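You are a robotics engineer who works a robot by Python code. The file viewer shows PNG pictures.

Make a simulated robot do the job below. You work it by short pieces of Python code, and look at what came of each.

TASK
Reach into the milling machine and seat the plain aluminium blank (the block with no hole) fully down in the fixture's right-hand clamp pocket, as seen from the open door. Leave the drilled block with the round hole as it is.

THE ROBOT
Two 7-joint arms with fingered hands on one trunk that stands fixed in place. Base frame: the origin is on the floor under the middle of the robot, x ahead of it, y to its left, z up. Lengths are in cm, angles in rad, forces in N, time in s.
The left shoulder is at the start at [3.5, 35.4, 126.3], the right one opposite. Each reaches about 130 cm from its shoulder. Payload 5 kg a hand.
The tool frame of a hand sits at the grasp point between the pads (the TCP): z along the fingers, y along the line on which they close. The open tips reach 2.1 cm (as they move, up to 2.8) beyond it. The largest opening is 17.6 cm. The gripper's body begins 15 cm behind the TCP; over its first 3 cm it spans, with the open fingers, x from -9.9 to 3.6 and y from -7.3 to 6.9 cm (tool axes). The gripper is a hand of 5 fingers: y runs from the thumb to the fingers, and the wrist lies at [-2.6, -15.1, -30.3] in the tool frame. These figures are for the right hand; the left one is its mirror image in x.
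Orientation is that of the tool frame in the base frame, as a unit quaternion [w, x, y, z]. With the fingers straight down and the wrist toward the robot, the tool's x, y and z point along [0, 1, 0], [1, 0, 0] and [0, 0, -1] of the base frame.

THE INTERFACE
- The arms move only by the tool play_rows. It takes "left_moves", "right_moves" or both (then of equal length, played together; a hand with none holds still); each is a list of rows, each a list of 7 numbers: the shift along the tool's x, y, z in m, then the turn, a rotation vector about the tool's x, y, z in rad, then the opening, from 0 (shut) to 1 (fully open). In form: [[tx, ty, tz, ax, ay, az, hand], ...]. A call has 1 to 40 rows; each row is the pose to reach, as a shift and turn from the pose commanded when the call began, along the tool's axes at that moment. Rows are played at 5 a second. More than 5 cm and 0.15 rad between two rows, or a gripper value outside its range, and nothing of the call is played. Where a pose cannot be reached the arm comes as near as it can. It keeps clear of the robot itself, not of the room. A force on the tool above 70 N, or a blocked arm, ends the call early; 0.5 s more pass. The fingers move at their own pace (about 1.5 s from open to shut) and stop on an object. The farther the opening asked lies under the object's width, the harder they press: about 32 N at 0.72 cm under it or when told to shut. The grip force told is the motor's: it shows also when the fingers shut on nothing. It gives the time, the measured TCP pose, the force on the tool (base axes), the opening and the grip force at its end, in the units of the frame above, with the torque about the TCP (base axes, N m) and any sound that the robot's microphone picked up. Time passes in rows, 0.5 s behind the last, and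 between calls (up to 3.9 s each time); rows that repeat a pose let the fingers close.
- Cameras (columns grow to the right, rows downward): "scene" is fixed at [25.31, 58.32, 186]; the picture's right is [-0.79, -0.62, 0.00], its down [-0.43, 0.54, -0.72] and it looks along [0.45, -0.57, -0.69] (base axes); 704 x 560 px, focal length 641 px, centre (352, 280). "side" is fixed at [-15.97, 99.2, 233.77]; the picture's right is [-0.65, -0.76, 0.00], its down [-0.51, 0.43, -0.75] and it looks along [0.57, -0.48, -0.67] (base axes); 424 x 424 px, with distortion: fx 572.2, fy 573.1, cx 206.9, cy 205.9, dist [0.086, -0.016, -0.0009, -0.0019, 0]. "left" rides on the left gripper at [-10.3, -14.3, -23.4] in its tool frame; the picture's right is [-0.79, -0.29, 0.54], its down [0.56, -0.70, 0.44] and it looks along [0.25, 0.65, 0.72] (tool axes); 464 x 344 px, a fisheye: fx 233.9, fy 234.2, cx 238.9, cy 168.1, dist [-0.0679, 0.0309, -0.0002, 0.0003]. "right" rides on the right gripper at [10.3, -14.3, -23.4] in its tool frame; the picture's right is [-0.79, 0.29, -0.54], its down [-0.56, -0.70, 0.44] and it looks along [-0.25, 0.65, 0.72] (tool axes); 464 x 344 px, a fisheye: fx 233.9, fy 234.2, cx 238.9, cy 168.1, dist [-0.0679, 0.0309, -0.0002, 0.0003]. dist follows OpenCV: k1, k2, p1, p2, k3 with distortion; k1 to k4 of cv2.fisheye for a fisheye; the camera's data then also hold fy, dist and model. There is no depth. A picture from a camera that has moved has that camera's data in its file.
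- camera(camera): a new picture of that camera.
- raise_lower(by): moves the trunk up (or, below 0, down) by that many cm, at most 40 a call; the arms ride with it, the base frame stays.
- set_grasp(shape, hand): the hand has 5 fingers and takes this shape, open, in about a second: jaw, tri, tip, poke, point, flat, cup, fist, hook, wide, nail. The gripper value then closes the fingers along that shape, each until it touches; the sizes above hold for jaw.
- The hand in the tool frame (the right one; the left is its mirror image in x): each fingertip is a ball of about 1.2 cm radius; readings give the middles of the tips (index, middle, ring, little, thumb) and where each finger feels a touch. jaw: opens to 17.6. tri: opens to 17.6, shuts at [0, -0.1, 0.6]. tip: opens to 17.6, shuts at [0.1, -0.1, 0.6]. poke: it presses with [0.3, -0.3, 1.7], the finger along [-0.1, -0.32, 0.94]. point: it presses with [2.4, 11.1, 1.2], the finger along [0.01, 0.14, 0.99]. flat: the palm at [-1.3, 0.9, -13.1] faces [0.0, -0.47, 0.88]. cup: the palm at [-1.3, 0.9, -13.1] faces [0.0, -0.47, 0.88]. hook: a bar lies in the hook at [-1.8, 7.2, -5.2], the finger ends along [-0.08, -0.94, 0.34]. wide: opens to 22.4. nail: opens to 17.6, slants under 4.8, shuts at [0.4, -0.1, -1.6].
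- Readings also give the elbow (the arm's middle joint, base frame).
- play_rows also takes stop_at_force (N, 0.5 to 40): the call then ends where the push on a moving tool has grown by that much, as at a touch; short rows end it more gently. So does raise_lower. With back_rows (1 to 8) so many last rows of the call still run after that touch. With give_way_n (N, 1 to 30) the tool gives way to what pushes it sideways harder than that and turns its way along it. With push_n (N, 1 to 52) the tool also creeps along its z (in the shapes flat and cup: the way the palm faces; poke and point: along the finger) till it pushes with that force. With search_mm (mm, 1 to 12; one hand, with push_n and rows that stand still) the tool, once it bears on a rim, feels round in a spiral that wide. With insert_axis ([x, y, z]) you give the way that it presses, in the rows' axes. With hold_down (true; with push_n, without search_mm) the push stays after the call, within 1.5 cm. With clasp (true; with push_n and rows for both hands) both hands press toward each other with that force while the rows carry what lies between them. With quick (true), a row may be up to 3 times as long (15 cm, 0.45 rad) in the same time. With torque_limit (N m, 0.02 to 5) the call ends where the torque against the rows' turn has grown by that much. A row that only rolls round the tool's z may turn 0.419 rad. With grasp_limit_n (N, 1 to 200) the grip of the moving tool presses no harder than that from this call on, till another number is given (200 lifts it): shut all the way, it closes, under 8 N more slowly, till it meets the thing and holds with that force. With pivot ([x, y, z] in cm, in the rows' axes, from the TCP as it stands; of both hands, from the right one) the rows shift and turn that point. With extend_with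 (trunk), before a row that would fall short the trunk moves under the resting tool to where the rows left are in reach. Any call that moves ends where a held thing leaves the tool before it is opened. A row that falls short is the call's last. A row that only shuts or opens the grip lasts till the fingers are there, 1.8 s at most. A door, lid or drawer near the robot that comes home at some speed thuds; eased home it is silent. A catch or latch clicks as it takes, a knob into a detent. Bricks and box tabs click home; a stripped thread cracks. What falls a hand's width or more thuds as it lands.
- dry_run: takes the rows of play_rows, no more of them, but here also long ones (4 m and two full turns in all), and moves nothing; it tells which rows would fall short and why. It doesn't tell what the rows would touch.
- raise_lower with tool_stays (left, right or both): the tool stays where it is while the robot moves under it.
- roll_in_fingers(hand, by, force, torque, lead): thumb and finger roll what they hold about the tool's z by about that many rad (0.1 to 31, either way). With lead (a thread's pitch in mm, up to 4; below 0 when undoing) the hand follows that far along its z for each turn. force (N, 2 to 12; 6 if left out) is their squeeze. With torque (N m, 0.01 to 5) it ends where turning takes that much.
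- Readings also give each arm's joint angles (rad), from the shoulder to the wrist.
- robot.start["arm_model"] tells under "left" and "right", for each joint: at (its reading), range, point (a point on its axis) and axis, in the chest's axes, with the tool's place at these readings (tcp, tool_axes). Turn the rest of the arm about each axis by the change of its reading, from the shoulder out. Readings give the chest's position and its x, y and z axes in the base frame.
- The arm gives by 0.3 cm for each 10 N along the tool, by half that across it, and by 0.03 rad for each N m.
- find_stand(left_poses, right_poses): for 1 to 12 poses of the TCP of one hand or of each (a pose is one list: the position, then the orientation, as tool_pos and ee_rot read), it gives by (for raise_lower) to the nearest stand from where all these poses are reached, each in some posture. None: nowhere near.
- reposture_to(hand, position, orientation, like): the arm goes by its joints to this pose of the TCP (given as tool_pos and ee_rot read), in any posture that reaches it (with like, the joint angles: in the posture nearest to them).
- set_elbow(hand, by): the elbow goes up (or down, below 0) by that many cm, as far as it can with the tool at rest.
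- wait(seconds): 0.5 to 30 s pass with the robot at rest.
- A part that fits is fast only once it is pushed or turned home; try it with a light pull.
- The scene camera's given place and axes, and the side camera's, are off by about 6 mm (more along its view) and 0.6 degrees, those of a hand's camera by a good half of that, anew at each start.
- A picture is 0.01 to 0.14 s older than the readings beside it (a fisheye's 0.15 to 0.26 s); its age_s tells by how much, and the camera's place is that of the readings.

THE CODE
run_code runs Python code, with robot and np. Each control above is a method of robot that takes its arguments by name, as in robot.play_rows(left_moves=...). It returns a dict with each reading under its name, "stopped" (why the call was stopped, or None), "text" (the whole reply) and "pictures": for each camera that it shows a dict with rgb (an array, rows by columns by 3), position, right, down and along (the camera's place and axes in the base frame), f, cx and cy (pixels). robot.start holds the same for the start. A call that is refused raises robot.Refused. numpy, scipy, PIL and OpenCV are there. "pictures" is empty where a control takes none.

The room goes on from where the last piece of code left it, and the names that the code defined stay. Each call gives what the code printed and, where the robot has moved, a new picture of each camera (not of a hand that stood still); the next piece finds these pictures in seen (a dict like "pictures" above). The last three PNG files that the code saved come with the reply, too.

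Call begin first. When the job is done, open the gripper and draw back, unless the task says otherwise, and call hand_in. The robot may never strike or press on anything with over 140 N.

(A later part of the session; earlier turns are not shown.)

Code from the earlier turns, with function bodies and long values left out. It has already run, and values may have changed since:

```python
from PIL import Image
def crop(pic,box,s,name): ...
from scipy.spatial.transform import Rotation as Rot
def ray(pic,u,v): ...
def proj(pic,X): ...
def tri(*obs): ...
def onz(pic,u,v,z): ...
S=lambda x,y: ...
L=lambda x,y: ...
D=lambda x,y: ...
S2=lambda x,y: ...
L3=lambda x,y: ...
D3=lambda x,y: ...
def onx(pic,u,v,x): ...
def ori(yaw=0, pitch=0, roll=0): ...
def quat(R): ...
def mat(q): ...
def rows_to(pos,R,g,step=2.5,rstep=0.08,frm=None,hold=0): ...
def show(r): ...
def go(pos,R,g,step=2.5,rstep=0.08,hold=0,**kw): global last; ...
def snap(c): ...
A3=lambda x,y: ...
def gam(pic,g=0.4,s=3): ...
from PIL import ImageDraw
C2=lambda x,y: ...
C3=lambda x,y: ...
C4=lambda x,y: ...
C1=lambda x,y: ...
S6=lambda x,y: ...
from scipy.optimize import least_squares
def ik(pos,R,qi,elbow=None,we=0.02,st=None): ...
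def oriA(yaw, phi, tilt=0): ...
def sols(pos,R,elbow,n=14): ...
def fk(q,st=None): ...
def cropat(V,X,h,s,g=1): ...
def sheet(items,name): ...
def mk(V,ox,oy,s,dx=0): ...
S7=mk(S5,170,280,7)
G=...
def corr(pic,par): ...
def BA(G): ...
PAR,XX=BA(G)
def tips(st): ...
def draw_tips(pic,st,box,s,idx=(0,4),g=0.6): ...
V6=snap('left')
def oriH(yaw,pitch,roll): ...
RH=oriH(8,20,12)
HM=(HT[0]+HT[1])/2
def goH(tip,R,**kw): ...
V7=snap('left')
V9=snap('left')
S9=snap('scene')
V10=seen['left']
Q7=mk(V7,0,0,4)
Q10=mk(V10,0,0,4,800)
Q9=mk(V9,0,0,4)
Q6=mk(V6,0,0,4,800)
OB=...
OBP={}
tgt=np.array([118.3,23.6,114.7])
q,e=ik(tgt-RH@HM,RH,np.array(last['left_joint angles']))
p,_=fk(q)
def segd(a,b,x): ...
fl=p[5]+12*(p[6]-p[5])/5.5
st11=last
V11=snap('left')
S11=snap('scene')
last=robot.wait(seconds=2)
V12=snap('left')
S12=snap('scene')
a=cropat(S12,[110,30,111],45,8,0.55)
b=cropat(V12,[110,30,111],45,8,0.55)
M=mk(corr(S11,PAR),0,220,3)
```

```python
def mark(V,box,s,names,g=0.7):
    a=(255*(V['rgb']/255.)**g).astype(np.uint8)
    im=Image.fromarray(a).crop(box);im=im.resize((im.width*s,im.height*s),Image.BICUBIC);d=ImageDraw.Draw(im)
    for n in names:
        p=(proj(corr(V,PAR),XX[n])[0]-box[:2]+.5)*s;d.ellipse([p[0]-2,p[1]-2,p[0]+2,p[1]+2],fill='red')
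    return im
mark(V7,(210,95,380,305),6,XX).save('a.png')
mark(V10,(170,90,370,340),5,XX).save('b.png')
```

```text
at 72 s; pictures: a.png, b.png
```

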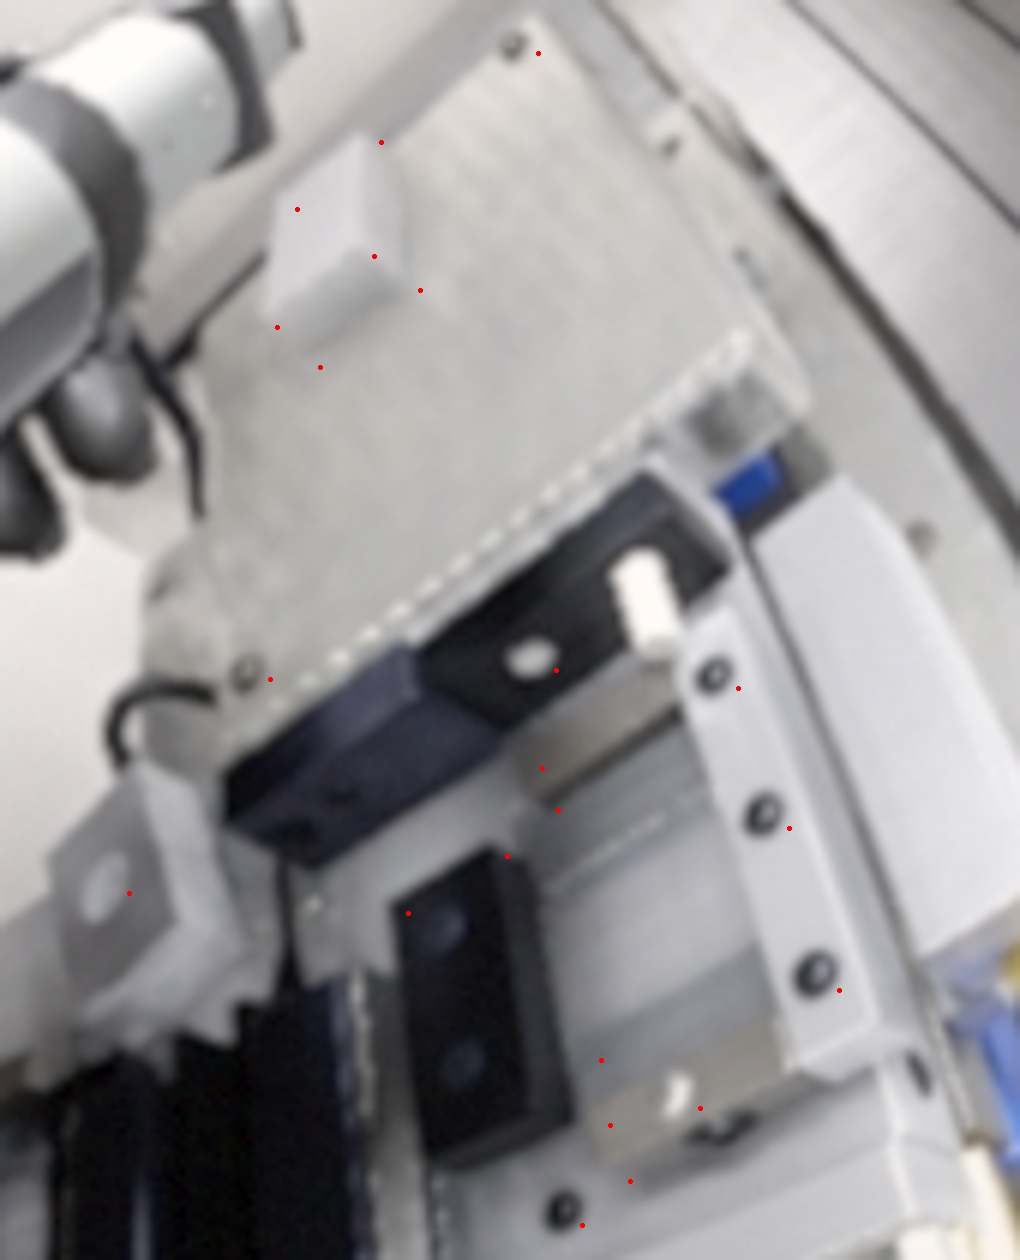

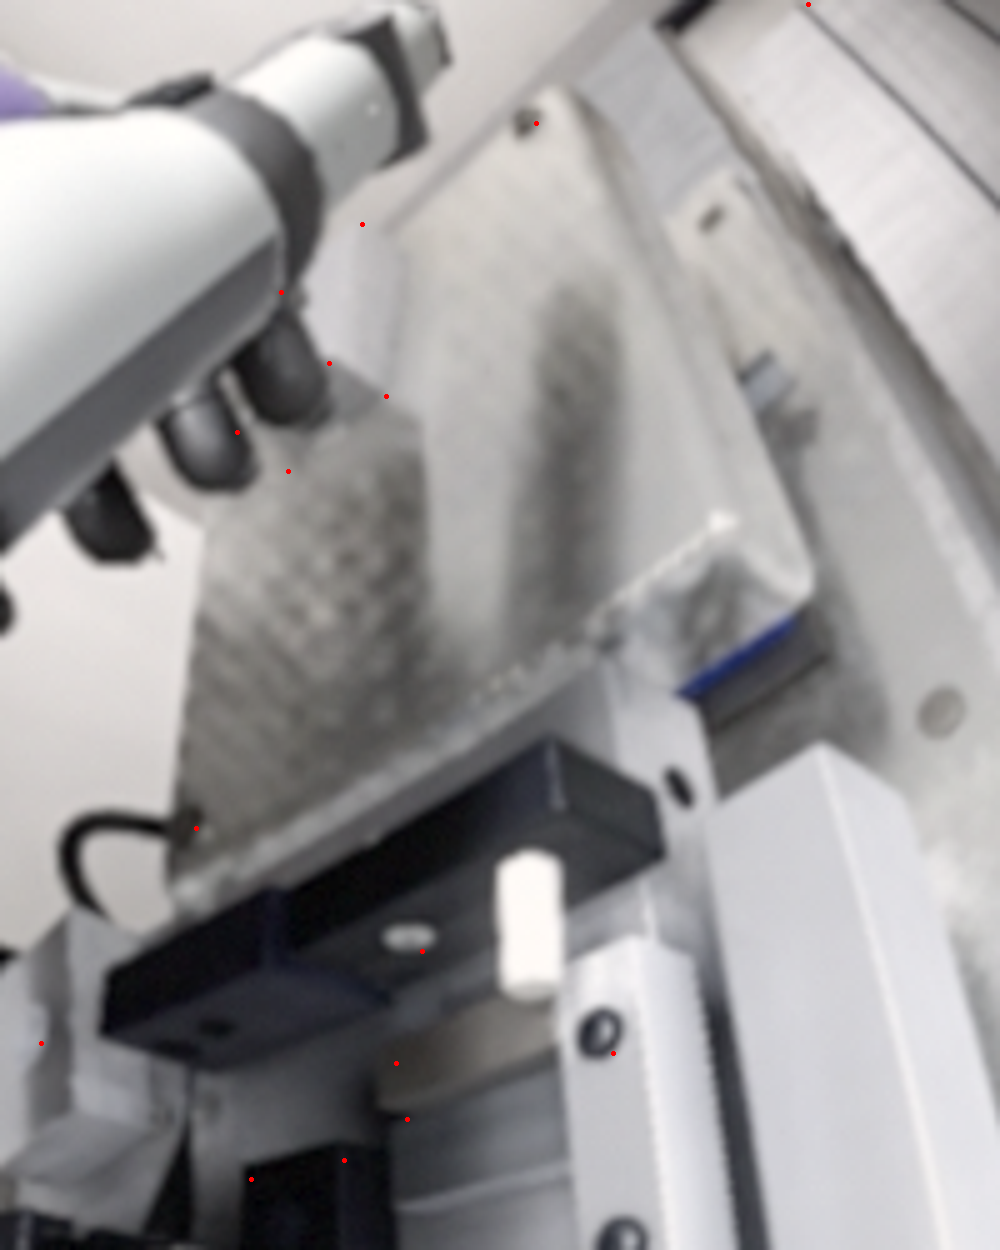

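```python
K6=mk(V6,190,130,6);K7=mk(V7,210,95,6);K10=mk(V10,170,90,5);K11=mk(V11,150,80,5);K12=mk(V12,162,212,8,720);KS=mk(S12,9,250,8)
for k,o in {'screwA':[K6(635,262),K7(714,675),K10(600,1032)],'screwB':[K6(677,338),K7(762,815)],'screwC':[K6(725,427),K7(815,974)],
 'basescrew':[K6(547,630),K7(563,1211)],'blackbar screw':[K6(494,264),K7(532,657),K10(410,936)],'cover far':[K7(514,46),K10(526,123),K11(765,441)],'cover near':[K7(246,674),K10(187,824)],
 'jaw far left':[K6(392,438),K7(388,905),K10(243,1167)],'jaw far right':[K6(468,388),K7(497,845),K10(332,1145)],'hole':[K7(104,888)],'changer':[Q7(480,392),Q10(992,489),Q6(1362,328)],
 'rear stop near-left top':[K7(540,795),K10(385,1110)],'front stop far left':[K7(587,1112)],'blank FR':[K7(362,130)],'blank NL':[K7(262,318)]}.items(): G[k]+=o
G['n FL']=[K12(1018,298),KS(241,378)];G['n FR']=[K12(1175,230),KS(470,265)];G['n NR']=[K12(1097,665),KS(622,450)];G['n NL']=[K12(932,685),KS(388,577)];G['n NR bot']=[K12(1225,715),KS(655,545)]
def corr2(pic,c):
    Rm=np.stack([pic['right'],pic['down'],pic['along']],1);R2=Rm@Rot.from_rotvec(c[3:]).as_matrix()
    o=dict(pic);o['position']=np.array(pic['position'])+Rm@c[:3];o['right'],o['down'],o['along']=R2.T;return o
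def BA(G,verbose=True):
    keys=list(G);X0=np.array([tri(*G[k])[0] for k in keys])
    views={id(p):p for k in keys for p,_,_ in G[k]};hv=[i for i,p in views.items() if p.get('model')=='fisheye']
    sig=np.array([.4,.4,.7,.007,.007,.007,.25,.25,.3,.004,.004,.004]);sv=np.tile([.05,.05,.05,.002,.002,.002],len(hv));n=12+len(sv)
    byv={i:[(j,u,v) for j,k in enumerate(keys) for p,u,v in G[k] if id(p)==i] for i in views}
    def f(x,raw=False):
        par=x[:12];X=x[n:].reshape(-1,3);r=[]
        for i,p in views.items():
            c=corr(p,par)
            if i in hv: m=12+6*hv.index(i);c=corr2(c,x[m:m+6])
            o=np.array(byv[i]);r.append((proj(c,X[o[:,0].astype(int)])-o[:,1:]).ravel())
        r=np.concatenate(r)
        if raw: return r
        r=r/.5;r=np.sign(r)*np.sqrt(2*(np.sqrt(1+r*r)-1))
        return np.concatenate([par/sig,x[12:n]/sv,r])
    s=least_squares(f,np.concatenate([np.zeros(n),X0.ravel()]),x_scale='jac')
    print('rms',np.sqrt(np.mean(f(s.x,True)**2)),'par',s.x[:12].round(4).tolist());print(s.x[12:n].reshape(-1,6).round(4).tolist())
    return s.x[:12],dict(zip(keys,s.x[n:].reshape(-1,3)))
PAR,XX=BA(G)
for k,v in XX.items(): print(k,v.round(2))
```

```text
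rms 0.3521130982726025 par [0.1768, -0.4417, -1.4134, 0.0039, 0.0022, -0.0009, -0.3216, -0.009, 0.0592, -0.0024, 0.0034, 0.0013]
[[-0.0101, -0.0024, 0.001, -0.0002, -0.001, -0.0011], [0.0011, -0.0057, 0.0803, -0.0037, 0.0022, 0.0021], [0.0204, 0.0057, -0.0382, 0.0016, 0.0003, -0.0008], [-0.0142, -0.0315, 0.0044, 0.0032, -0.0018, -0.0021], [-0.0091, -0.016, -0.0084, 0.0022, -0.0004, -0.0014], [0.0193, 0.0434, -0.0048, -0.0031, 0.0016, 0.0013], [0.0272, 0.0265, 0.0064, -0.0021, 0.0036, 0.0021], [-0.0092, 0.0095, -0.0485, 0.0001, -0.0019, 0.0002], [-0.0275, -0.0108, 0.0076, 0.0005, -0.0013, -0.0001], [-0.0108, -0.0191, 0.0018, 0.0009, -0.0005, 0.0002]]
screwA [ 82.68  16.96 110.71]
screwB [ 78.78  16.95 110.82]
screwC [ 74.99  16.94 110.8 ]
pin [ 74.14  20.3  110.71]
basescrew [ 73.5   24.33 109.04]
jaw far left [ 82.22  26.59 110.76]
jaw far right [ 82.16  23.53 110.81]
rear stop near-left top [ 82.74  22.2  110.57]
rear stop far-left top [ 84.11  22.28 110.57]
front stop far left [ 74.7   22.34 110.66]
front stop near left [ 73.38  22.18 110.52]
front pad far left [ 76.66  22.79 109.84]
blackbar screw [ 86.17  21.06 111.01]
cover far [115.33  14.6  109.54]
cover near [ 94.44  31.99 109.6 ]
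blank FL [114.83  26.11 112.12]
blank FR [113.96  21.33 112.06]
blank NL [107.41  27.59 112.26]
blank NR [106.58  22.85 112.1 ]
blank NR bot [106.9   22.8  109.78]
blank NL bot [107.4   27.85 109.84]
yellow [105.07 -30.48  95.57]
bolt [47.89  6.41 90.8 ]
changer [ 98.93  30.97 140.96]
slot1 [164.99   1.15  80.09]
slot2 [163.25  -6.9   80.22]
hole [ 87.58  36.53 111.57]
n FL [111.81  31.69 111.8 ]
n FR [110.78  26.85 111.94]
n NR [103.71  28.09 111.89]
n NL [104.59  33.03 111.75]
n NR bot [103.58  28.3  109.45]
at 72 s; pictures: none, as the robot has not moved
```

```python
goH([113.7,28.85,114.5],RH,step=1.0,stop_at_force=6)
def box_pts(c,yaw,ztop,L=7.35,W=4.9,H=2.4):
    R=Rot.from_euler('z',yaw,degrees=True).as_matrix()
    return np.array([R@[a*L/2,b*W/2,0]+[c[0],c[1],ztop-h] for h in (0,H) for a,b in ((1,1),(1,-1),(-1,-1),(-1,1))])
def draw_box(V,B,h,s,g=0.6,st=None,idx=(0,1),center=None):
    Vc=corr(V,PAR);im,o=cropat(Vc,B.mean(0) if center is None else center,h,s,g);d=ImageDraw.Draw(im)
    p=(proj(Vc,B)-o+.5)*s
    for i in range(4):
        for a,b in ((i,(i+1)%4),(4+i,4+(i+1)%4),(i,i+4)): d.line([tuple(p[a]),tuple(p[b])],fill='red' if b<4 else 'yellow')
    if st is not None:
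        for X in tips(st)[list(idx)]:
            v=X-Vc['position'];v/=np.linalg.norm(v);e1=np.cross(v,[0,0,1]);e1/=np.linalg.norm(e1);e2=np.cross(v,e1)
            pp=(proj(Vc,[X+1.2*(np.cos(t)*e1+np.sin(t)*e2) for t in np.linspace(0,2*np.pi,30)])-o+.5)*s
            d.line([tuple(q) for q in pp],fill='lime')
    print('origin',o,'scale',s);return im
B=box_pts([107.7,29.9],-10.5,111.85)
sheet([draw_box(snap(c),B,50,7,st=last) for c in ('scene','left')],'a.png')
```

```text
{'stopped': None, 'tool_pos': [108.63, 28.72, 110.26], 'ee_rot': [0.038, 0.656, 0.727, 0.199], 'force': [0.6, 0.4, -0.4], 'ft_torque': [-0.03, 0.07, -0.01], 'finger_gap': 4.0, 'grasp_force': 0.0, 'elbow': [47.51, 51.58, 143.55], 'joint angles': [2.054, 0.396, -2.114, 1.314, 0.981, -0.984, 1.251], 'chest position': [3.4, 0.03, 125.97]}
  > left joints allow a turn about the tool's z of: [1.396, -1.222]
tips [[113.31, 27.04, 114.58], [113.92, 30.43, 114.56], [112.22, 33.18, 115.74], [109.35, 35.63, 118.03], [115.45, 19.12, 118.1]]
origin (15, 257) scale 7
origin (187, 177) scale 7
at 75 s; pictures: scene, left, side, a.png
```

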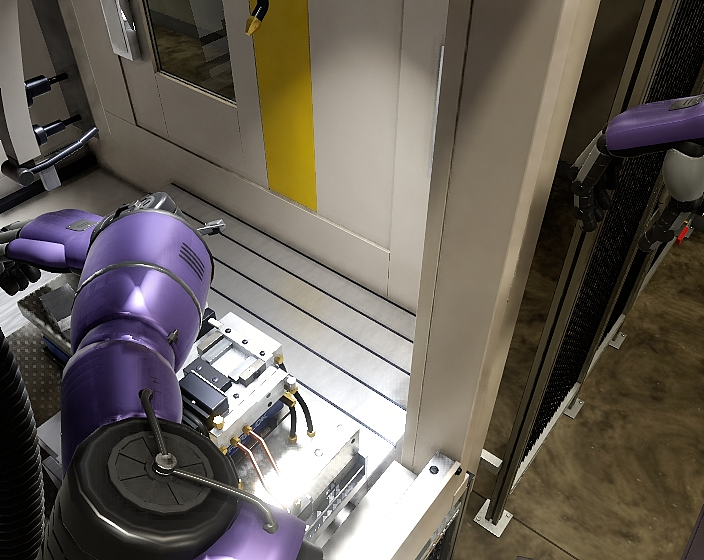

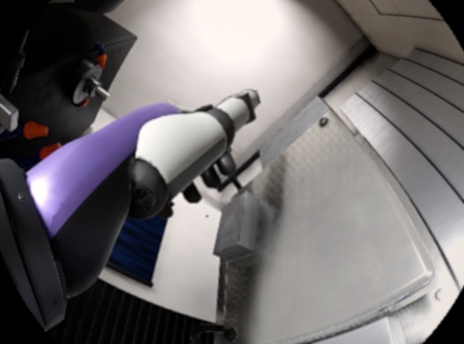

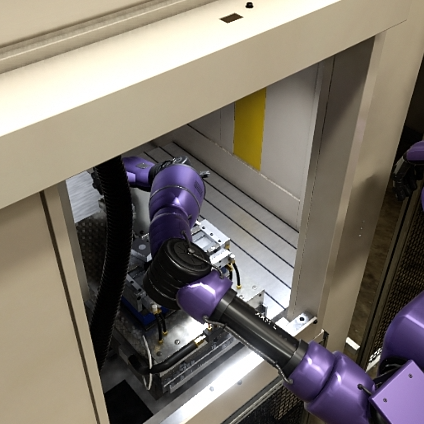

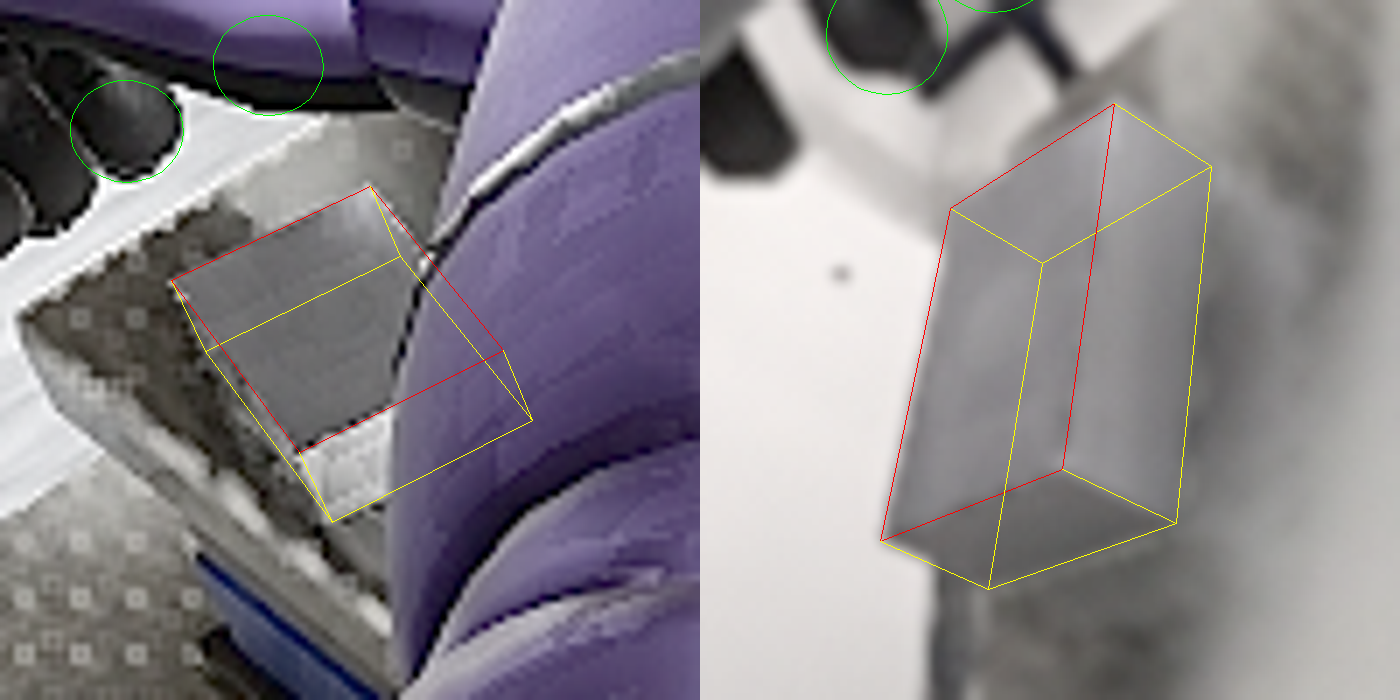

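```python
def rows_path(poses,g):
    p0=np.array(last['left_tool_pos']);Ra=mat(last['left_ee_rot'])
    return [[float(x) for x in [*(Ra.T@(p-p0)/100),*Rot.from_matrix(Ra.T@R).as_rotvec(),g]] for p,R in poses]
def play(poses,g,**kw):
    global last
    last=robot.play_rows(left_moves=rows_path(poses,g),**kw);show(last);return last
Rz=lambda a:Rot.from_euler('z',a,degrees=True).as_matrix()
goH([113.7,28.85,111.1],RH,step=0.4,stop_at_force=3)
assert last['stopped'] is None
c=np.array([107.7,29.9]);psi=-10.5;DR=[]
def hookpose(c,psi,gap=0):
    R=Rz(psi+10.3)@RH;t=np.array([*(c+(4.78+gap)*np.array([np.cos(np.radians(psi)),np.sin(np.radians(psi))])),111.1])
    return t-R@HM,R
pre=[hookpose(c,psi,g) for g in (1.0,0.7,0.4,0.2,0)]
for i in range(26):
    c=c-0.3*np.array([np.cos(np.radians(psi+8)),np.sin(np.radians(psi+8))]);psi=min(12,psi+1.5);DR.append((c.copy(),psi))
play(pre+[hookpose(*d) for d in DR[:13]],1,stop_at_force=8)
print(DR[12],DR[-1],tips(last).round(2)[:2])
B=box_pts(*DR[12],111.85)
sheet([draw_box(snap(c),B,50,7,st=last) for c in ('scene','left')],'a.png')
```

```text
{'stopped': None, 'tool_pos': [108.82, 28.84, 106.76], 'ee_rot': [0.036, 0.656, 0.728, 0.198], 'force': [-0.4, -0.1, -0.1], 'ft_torque': [0.02, 0.03, 0.03], 'finger_gap': 4.0, 'grasp_force': 0.0, 'elbow': [48.02, 51.74, 141.97], 'joint angles': [2.014, 0.393, -2.126, 1.314, 0.941, -0.97, 1.293], 'chest position': [3.35, -0.04, 126.25]}
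  > left joints allow a turn about the tool's z of: [1.396, -1.222]
tips [[113.52, 27.16, 111.06], [114.13, 30.56, 111.04], [112.43, 33.3, 112.22], [109.56, 35.75, 114.53], [115.7, 19.25, 114.57]]
{'stopped': None, 'tool_pos': [103.75, 28.84, 106.85], 'ee_rot': [0.003, 0.527, 0.826, 0.2], 'force': [0.4, -0.5, 0.2], 'ft_torque': [-0.01, 0.03, -0.04], 'finger_gap': 4.0, 'grasp_force': 0.0, 'elbow': [48.97, 46.56, 143.43], 'joint angles': [2.03, 0.29, -2.133, 1.321, 1.007, -1.312, 1.527], 'chest position': [3.29, 0.03, 126.19]}
  > left_touch: [-, [2.1, 5.43, -2.03], -, -, -]
  > left joints allow a turn about the tool's z of: [1.92, -1.047]
(array([103.84363408,  29.4606226 ]), 9.0) (array([100.17125991,  28.14905322]), 12) [[108.75  28.79 111.15]
 [108.22  32.2  111.11]]
origin (31, 266) scale 7
origin (167, 156) scale 7
at 81 s; pictures: scene, left, side, a.png
```

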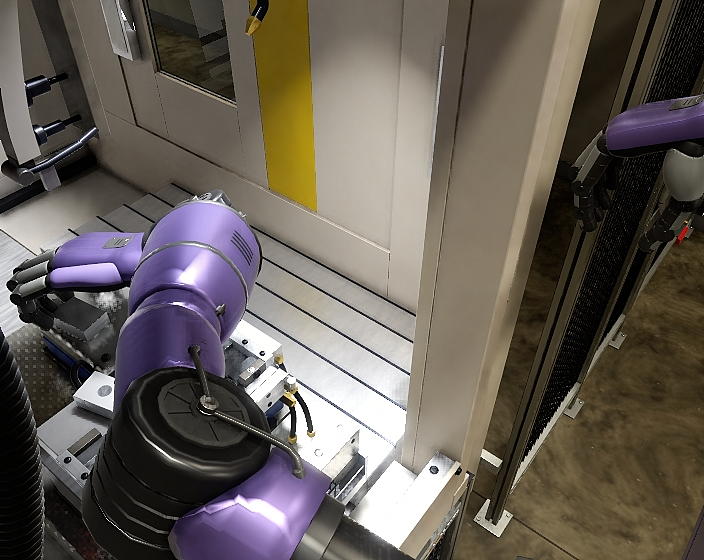

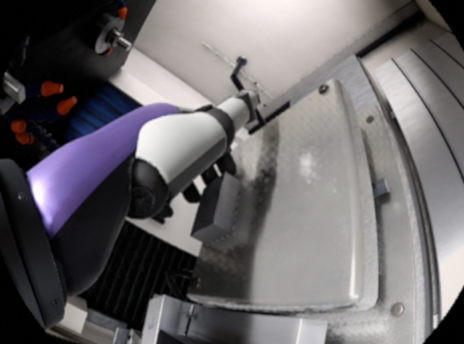

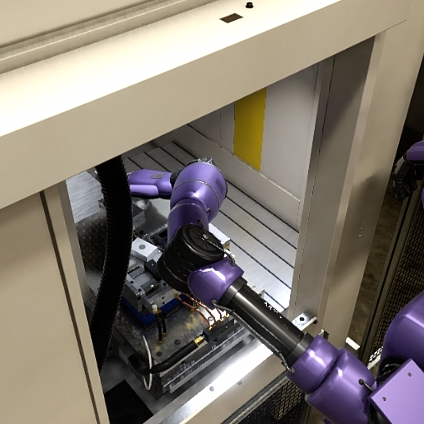

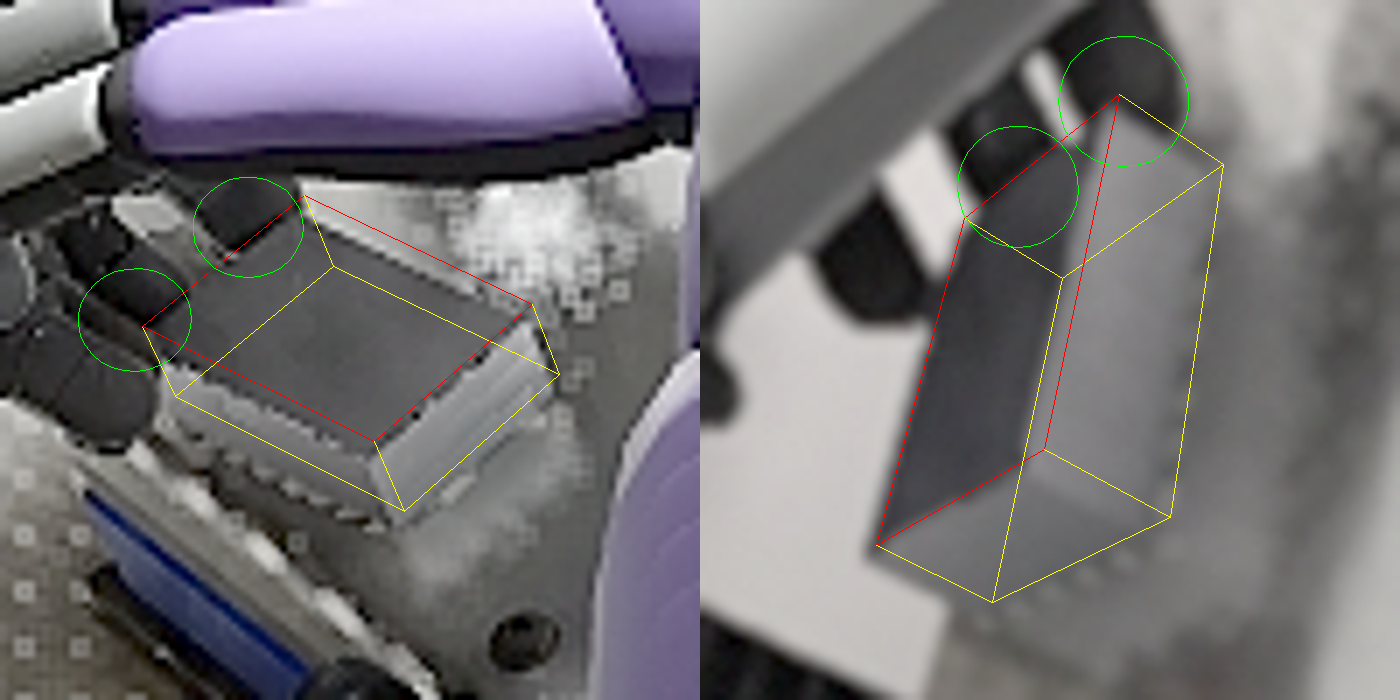

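```python
play([hookpose(*d) for d in DR[13:]],1,stop_at_force=6)
p,R=hookpose(*DR[-1],1.0)
go(p,R,1,step=0.5)
go(p+[0,0,4],R,1,step=1)
print(tips(last).round(2)[:2])
B=box_pts(DR[-1][0]+[-.2,.5],12,111.85)
S13=snap('scene');V13=snap('left')
sheet([draw_box(c,B,50,7) for c in (S13,V13)],'a.png')
```

```text
{'stopped': None, 'tool_pos': [100.4, 27.07, 106.94], 'ee_rot': [-0.005, 0.504, 0.84, 0.203], 'force': [1.1, 0.1, 0.1], 'ft_torque': [0.06, 0.0, -0.03], 'finger_gap': 4.0, 'grasp_force': 0.1, 'elbow': [48.82, 46.0, 144.06], 'joint angles': [2.047, 0.274, -2.131, 1.388, 1.026, -1.408, 1.609], 'chest position': [3.38, 0.04, 126.22]}
  > left_touch: [-, [2.11, 5.45, -2.1], -, -, -]
  > left joints allow a turn about the tool's z of: [2.094, -1.047]
{'stopped': None, 'tool_pos': [101.05, 27.45, 106.83], 'ee_rot': [-0.004, 0.504, 0.84, 0.2], 'force': [-0.4, 0.1, -0.3], 'ft_torque': [0.02, -0.1, -0.02], 'finger_gap': 4.0, 'grasp_force': 0.1, 'elbow': [48.81, 45.68, 144.11], 'joint angles': [2.039, 0.274, -2.128, 1.367, 1.026, -1.396, 1.593], 'chest position': [3.35, 0.06, 126.22]}
  > left joints allow a turn about the tool's z of: [2.094, -1.047]
{'stopped': None, 'tool_pos': [101.24, 27.46, 110.86], 'ee_rot': [-0.004, 0.5, 0.843, 0.2], 'force': [0.2, -0.1, 0.0], 'ft_torque': [0.03, -0.01, 0.02], 'finger_gap': 4.0, 'grasp_force': 0.0, 'elbow': [48.39, 45.79, 145.75], 'joint angles': [2.082, 0.272, -2.11, 1.344, 1.065, -1.414, 1.546], 'chest position': [3.28, -0.09, 126.05]}
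  > left joints allow a turn about the tool's z of: [2.094, -1.047]
[[106.23  27.74 115.15]
 [105.41  31.03 114.97]]
origin (50, 274) scale 7
origin (188, 179) scale 7
at 86 s; pictures: scene, left, side, a.png
```

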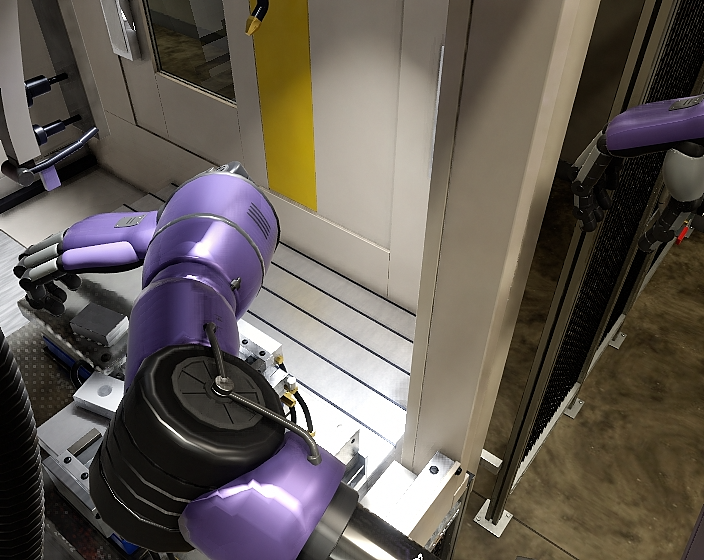

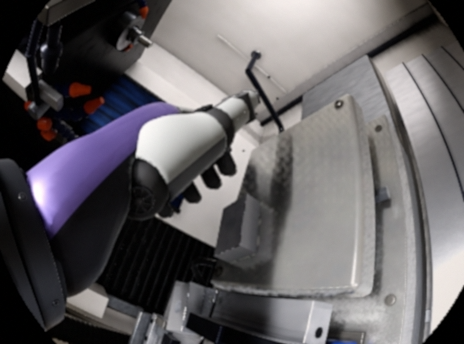

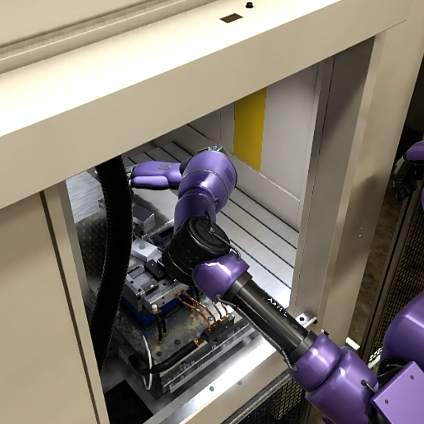

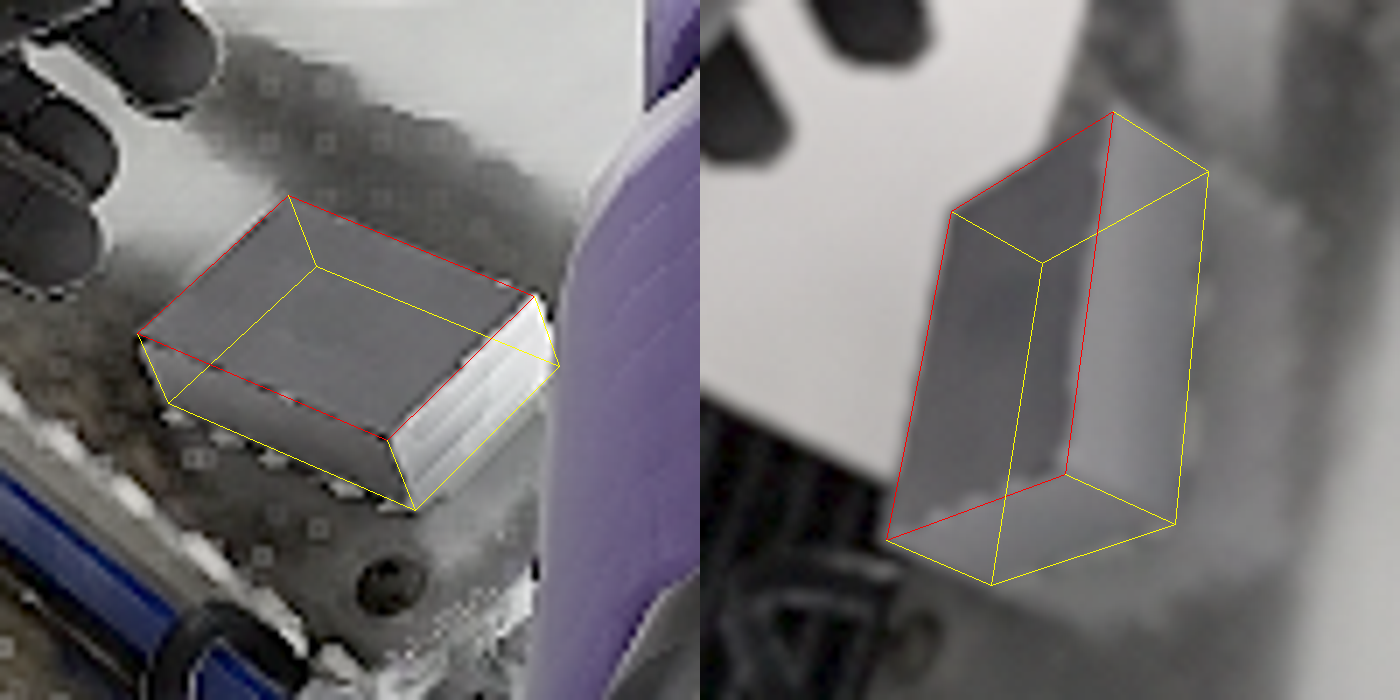

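```python
def ony(pic,u,v,y):
    o,d=ray(pic,u,v);return (o+d*(y-o[1])/d[1]).round(1)
print(tri(Q7(465,368),Q10(977,458),Q9(117,402),Q6(1350,310)),tri(Q7(517,300),Q10(1030,355),Q9(168,297),Q6(1395,258)))
for y in (29,31.5):
    print(y,[ony(*Q7(*p),y).tolist() for p in [(175,38),(290,215),(465,370)]],[ony(*Q6(*p),y).tolist() for p in [(1165,0),(1250,170),(1350,310)]])
go([88,25,116],oriH(14,16,6),1,step=2)
go([83,25,121],ori(12,6),1,step=2)
last=robot.set_grasp(shape='tri',hand='left')
go([83,25,121],ori(12,6),0.6,hold=3)
print(last['left_fingertips'])
```

```text
(array([100.02,  31.09, 142.53]), [0.18, 0.12, 0.19, 0.09]) (array([102.71,  27.82, 142.9 ]), [0.32, 0.16, 0.28, 0.05])
29 [[107.9, 29.0, 174.7], [98.8, 29.0, 154.5], [96.6, 29.0, 141.7]] [[111.7, 29.0, 170.4], [98.7, 29.0, 152.5], [94.3, 29.0, 142.3]]
31.5 [[113.4, 31.5, 179.8], [103.2, 31.5, 157.2], [100.7, 31.5, 142.8]] [[121.8, 31.5, 175.3], [106.6, 31.5, 154.6], [101.5, 31.5, 142.6]]
{'stopped': None, 'tool_pos': [88.02, 25.06, 115.96], 'ee_rot': [0.05, 0.616, 0.773, 0.145], 'force': [-1.0, 0.2, 0.4], 'ft_torque': [0.0, 0.1, 0.01], 'finger_gap': 4.0, 'grasp_force': 0.0, 'elbow': [40.54, 58.7, 150.22], 'joint angles': [2.246, 0.552, -2.039, 1.841, 1.065, -1.319, 1.553], 'chest position': [3.36, -0.02, 126.18]}
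  > left joints allow a turn about the tool's z of: [2.967, -2.269]
{'stopped': None, 'tool_pos': [83.05, 24.91, 121.01], 'ee_rot': [0.029, 0.628, 0.776, 0.04], 'force': [-1.5, -0.5, 0.1], 'ft_torque': [0.03, -0.01, 0.03], 'finger_gap': 4.0, 'grasp_force': 0.0, 'elbow': [37.52, 62.03, 151.28], 'joint angles': [2.3, 0.635, -1.936, 1.806, 1.354, -1.326, 1.382], 'chest position': [3.38, -0.01, 126.14]}
  > left joints allow a turn about the tool's z of: [2.618, -2.094]
{'stopped': None, 'tool_pos': [83.04, 25.03, 120.99], 'ee_rot': [0.034, 0.629, 0.776, 0.038], 'force': [-0.7, -0.4, -1.3], 'ft_torque': [0.01, -0.04, 0.02], 'finger_gap': 10.92, 'grasp_force': 7.7, 'elbow': [37.61, 62.71, 150.98], 'joint angles': [2.299, 0.646, -1.934, 1.817, 1.344, -1.318, 1.393], 'chest position': [3.38, -0.02, 126.14]}
  > left joints allow a turn about the tool's z of: [2.618, -2.094]
[[-1.45, 6.68, 0.71], [1.63, 6.65, 0.7], [4.31, -1.33, -9.73], [6.39, -1.43, -10.75], [0.02, -6.69, 0.5]]
at 92 s; pictures: scene, left, side
```

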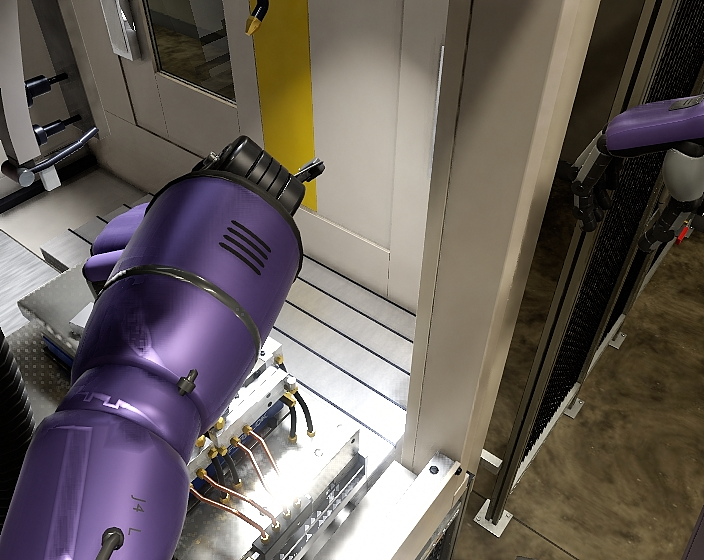

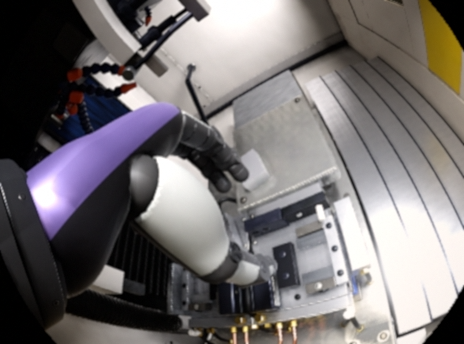

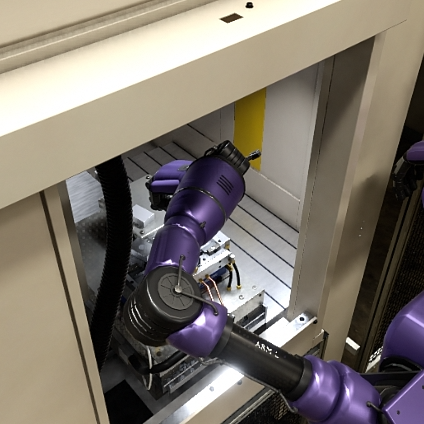

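```python
def tric(*o): return tri(*[(corr(p,PAR),u,v) for p,u,v in o])
print('black top near-right',tric(S7(315,222),C2(455,68),K7(680,505)),'far-right',tric(S7(265,197),C2(425,32),K7(648,470)))
print('blue top',tric(S7(72,418),C2(172,268),K7(415,700)),'white',tric(S7(280,280),C2(425,118),K7(640,562),K10(530,862)))
last=robot.set_elbow(hand='left',by=4);show(last)
go([91,26.8,118],ori(12,6),0.57,step=1.5,stop_at_force=8)
go([98.5,28.4,116.3],ori(12,4),0.57,step=1.0,stop_at_force=6)
B=box_pts([99.95,28.7],12,111.9)
V14=snap('left');draw_box(V14,B,70,7,st=last,idx=(0,1,4)).save('a.png')
```

```text
black top near-right (array([ 86.55,  16.04, 111.96]), [0.17, 0.22, 0.08]) far-right (array([ 87.8 ,  16.25, 112.23]), [0.13, 0.08, 0.05])
blue top (array([ 85.89,  23.74, 112.62]), [0.21, 0.21, 0.03]) white (array([ 86.2 ,  17.44, 111.54]), [0.18, 0.21, 0.1, 0.1])
{'stopped': None, 'tool_pos': [83.07, 25.05, 120.98], 'ee_rot': [0.034, 0.629, 0.776, 0.038], 'force': [-0.4, 0.5, 0.2], 'ft_torque': [-0.04, 0.03, 0.01], 'finger_gap': 10.57, 'grasp_force': 0.0, 'elbow': [35.72, 61.45, 154.17], 'joint angles': [2.388, 0.613, -2.053, 1.815, 1.4, -1.237, 1.408], 'chest position': [3.45, 0.04, 126.17]}
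{'stopped': None, 'tool_pos': [90.93, 26.85, 117.87], 'ee_rot': [0.034, 0.629, 0.776, 0.04], 'force': [0.2, 0.5, 0.1], 'ft_torque': [0.01, 0.03, 0.02], 'finger_gap': 10.0, 'grasp_force': 0.1, 'elbow': [39.33, 59.36, 151.84], 'joint angles': [2.29, 0.564, -2.077, 1.635, 1.374, -1.152, 1.312], 'chest position': [3.44, 0.02, 126.22]}
  > left joints allow a turn about the tool's z of: [2.269, -1.92]
{'stopped': None, 'tool_pos': [98.64, 28.29, 116.55], 'ee_rot': [0.021, 0.628, 0.777, 0.029], 'force': [-0.4, 0.1, 0.7], 'ft_torque': [0.03, -0.03, 0.0], 'finger_gap': 10.0, 'grasp_force': 0.1, 'elbow': [43.14, 56.26, 149.15], 'joint angles': [2.19, 0.489, -2.063, 1.379, 1.435, -1.105, 1.143], 'chest position': [3.28, -0.06, 126.3]}
  > left joints allow a turn about the tool's z of: [1.571, -1.396]
origin (194, 153) scale 7
at 101 s; pictures: scene, left, side, a.png
```

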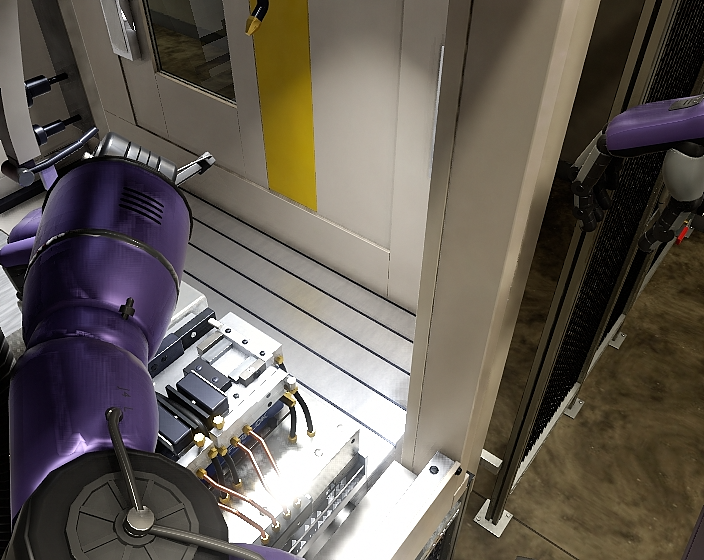

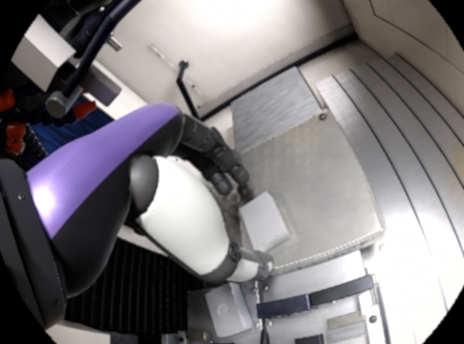

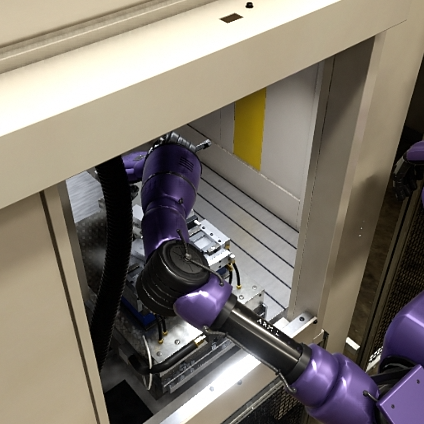

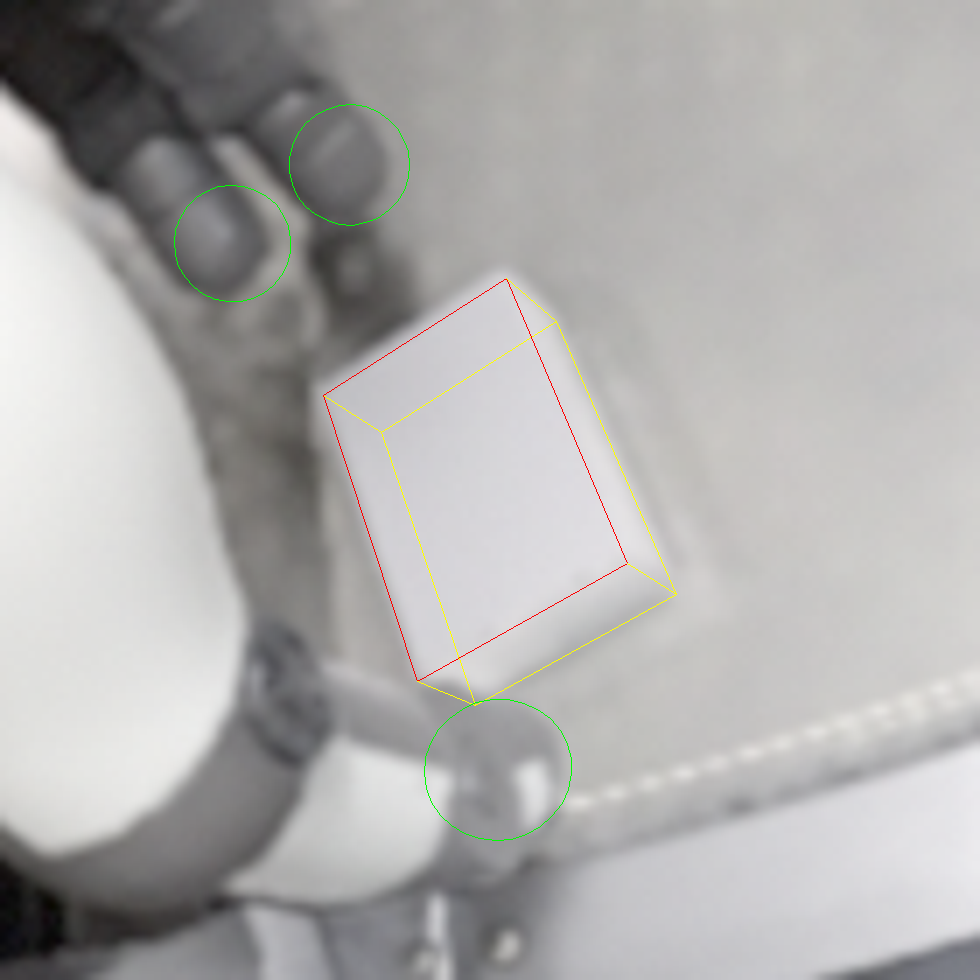

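```python
RG_=ori(12,1)
go([99.95,28.7,114.3],RG_,0.57,step=0.7,stop_at_force=5)
assert last['stopped'] is None
go([99.95,28.7,111.75],RG_,0.57,step=0.4,stop_at_force=3)
print(tips(last).round(2)[[0,1,4]])
V15=snap('left');draw_box(V15,B,70,7,st=last,idx=(0,1,4)).save('a.png')
```

```text
{'stopped': None, 'tool_pos': [100.01, 28.78, 114.19], 'ee_rot': [0.008, 0.629, 0.777, 0.008], 'force': [-0.1, -0.5, 0.6], 'ft_torque': [-0.01, -0.02, 0.0], 'finger_gap': 10.0, 'grasp_force': 0.0, 'elbow': [44.48, 55.21, 147.16], 'joint angles': [2.138, 0.473, -2.042, 1.293, 1.48, -1.107, 1.068], 'chest position': [3.29, -0.05, 126.3]}
  > left joints allow a turn about the tool's z of: [1.396, -1.222]
{'stopped': None, 'tool_pos': [99.82, 28.85, 111.84], 'ee_rot': [0.003, 0.629, 0.777, 0.006], 'force': [-0.8, -0.5, -0.1], 'ft_torque': [0.01, -0.08, 0.0], 'finger_gap': 10.0, 'grasp_force': 0.1, 'elbow': [44.85, 55.15, 146.3], 'joint angles': [2.124, 0.471, -2.061, 1.306, 1.471, -1.086, 1.087], 'chest position': [3.2, 0.0, 126.1]}
  > left joints allow a turn about the tool's z of: [1.396, -1.222]
[[106.21  28.65 111.18]
 [105.65  31.61 111.15]
 [ 93.59  27.51 111.26]]
origin (181, 149) scale 7
at 104 s; pictures: scene, left, side, a.png
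```

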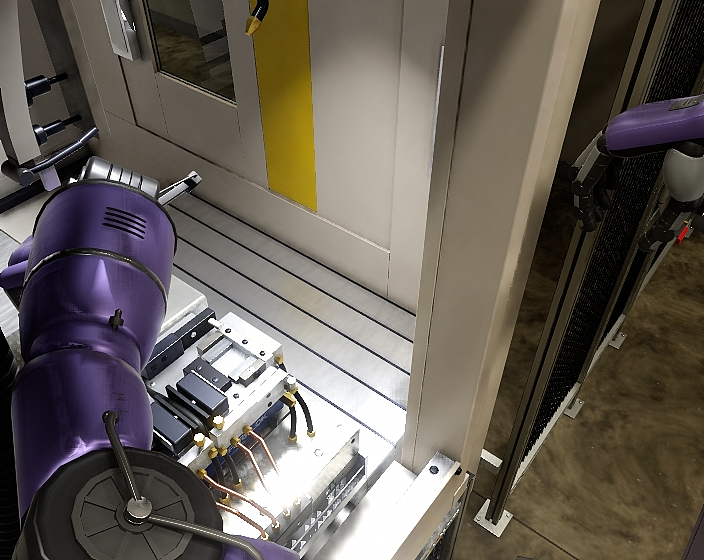

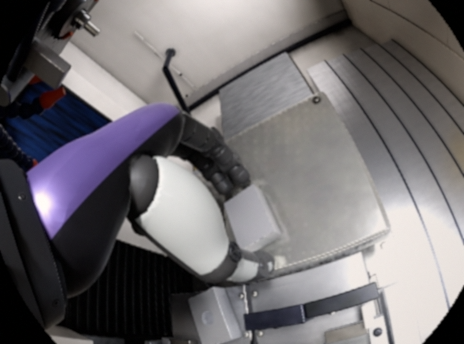

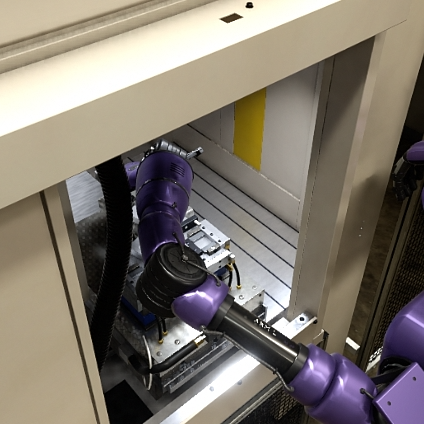

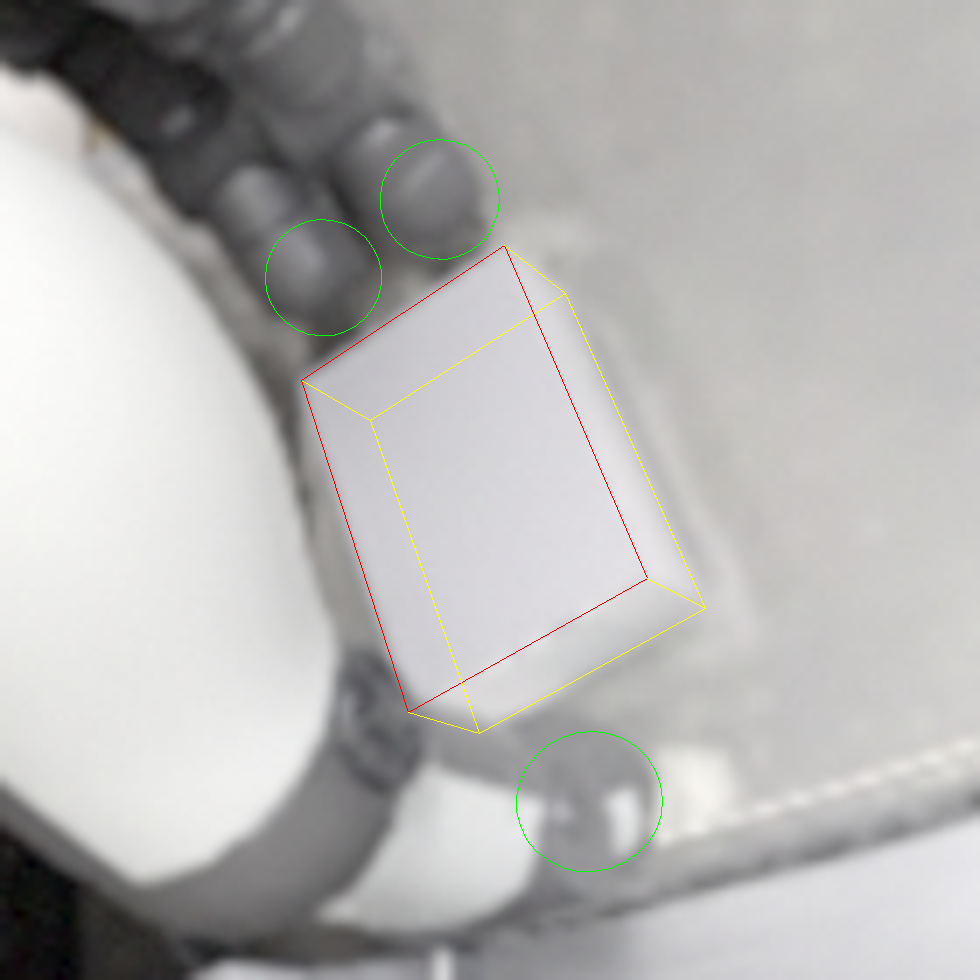

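```python
go([99.95,28.72,111.68],RG_,0.5,hold=1)
last=robot.play_rows(left_moves=[[0,0,0,0,0,0,g] for g in (0.47,0.44,0.41,0.0,0.0,0.0)],grasp_limit_n=16);show(last)
print(last['left_fingertips'],tips(last).round(2)[[0,1,4]])
st16=last;V16=snap('left');draw_box(V16,B,70,7,st=last,idx=(0,1,4)).save('a.png')
```

```text
{'stopped': None, 'tool_pos': [100.03, 28.69, 111.59], 'ee_rot': [0.005, 0.629, 0.777, 0.006], 'force': [-0.1, 0.0, 0.0], 'ft_torque': [-0.02, -0.05, 0.01], 'finger_gap': 8.8, 'grasp_force': 0.0, 'elbow': [44.87, 55.0, 146.08], 'joint angles': [2.121, 0.468, -2.061, 1.302, 1.47, -1.084, 1.089], 'chest position': [3.19, 0.0, 126.1]}
  > left joints allow a turn about the tool's z of: [1.396, -1.222]
{'stopped': None, 'tool_pos': [100.06, 28.69, 111.57], 'ee_rot': [0.003, 0.629, 0.777, 0.005], 'force': [0.8, -0.6, -0.5], 'ft_torque': [-0.01, -0.01, -0.03], 'finger_gap': 6.91, 'grasp_force': 15.7, 'elbow': [44.85, 54.93, 146.03], 'joint angles': [2.121, 0.468, -2.061, 1.3, 1.47, -1.084, 1.087], 'chest position': [3.21, 0.0, 126.1]}
  > left_touch: [[-1.52, 3.9, 0.68], [1.44, 3.9, 0.67], -, -, [0.05, -3.59, 0.52]]
  > left joints allow a turn about the tool's z of: [1.396, -1.222]
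[[-1.54, 4.94, 0.65], [1.51, 4.88, 0.67], [4.37, -0.99, -11.38], [6.48, -0.9, -12.3], [-0.02, -4.65, 0.45]] [[105.22  28.21 110.97]
 [104.53  31.19 110.96]
 [ 95.52  27.7  111.07]]
origin (179, 150) scale 7
at 107 s; pictures: scene, left, side, a.png
```

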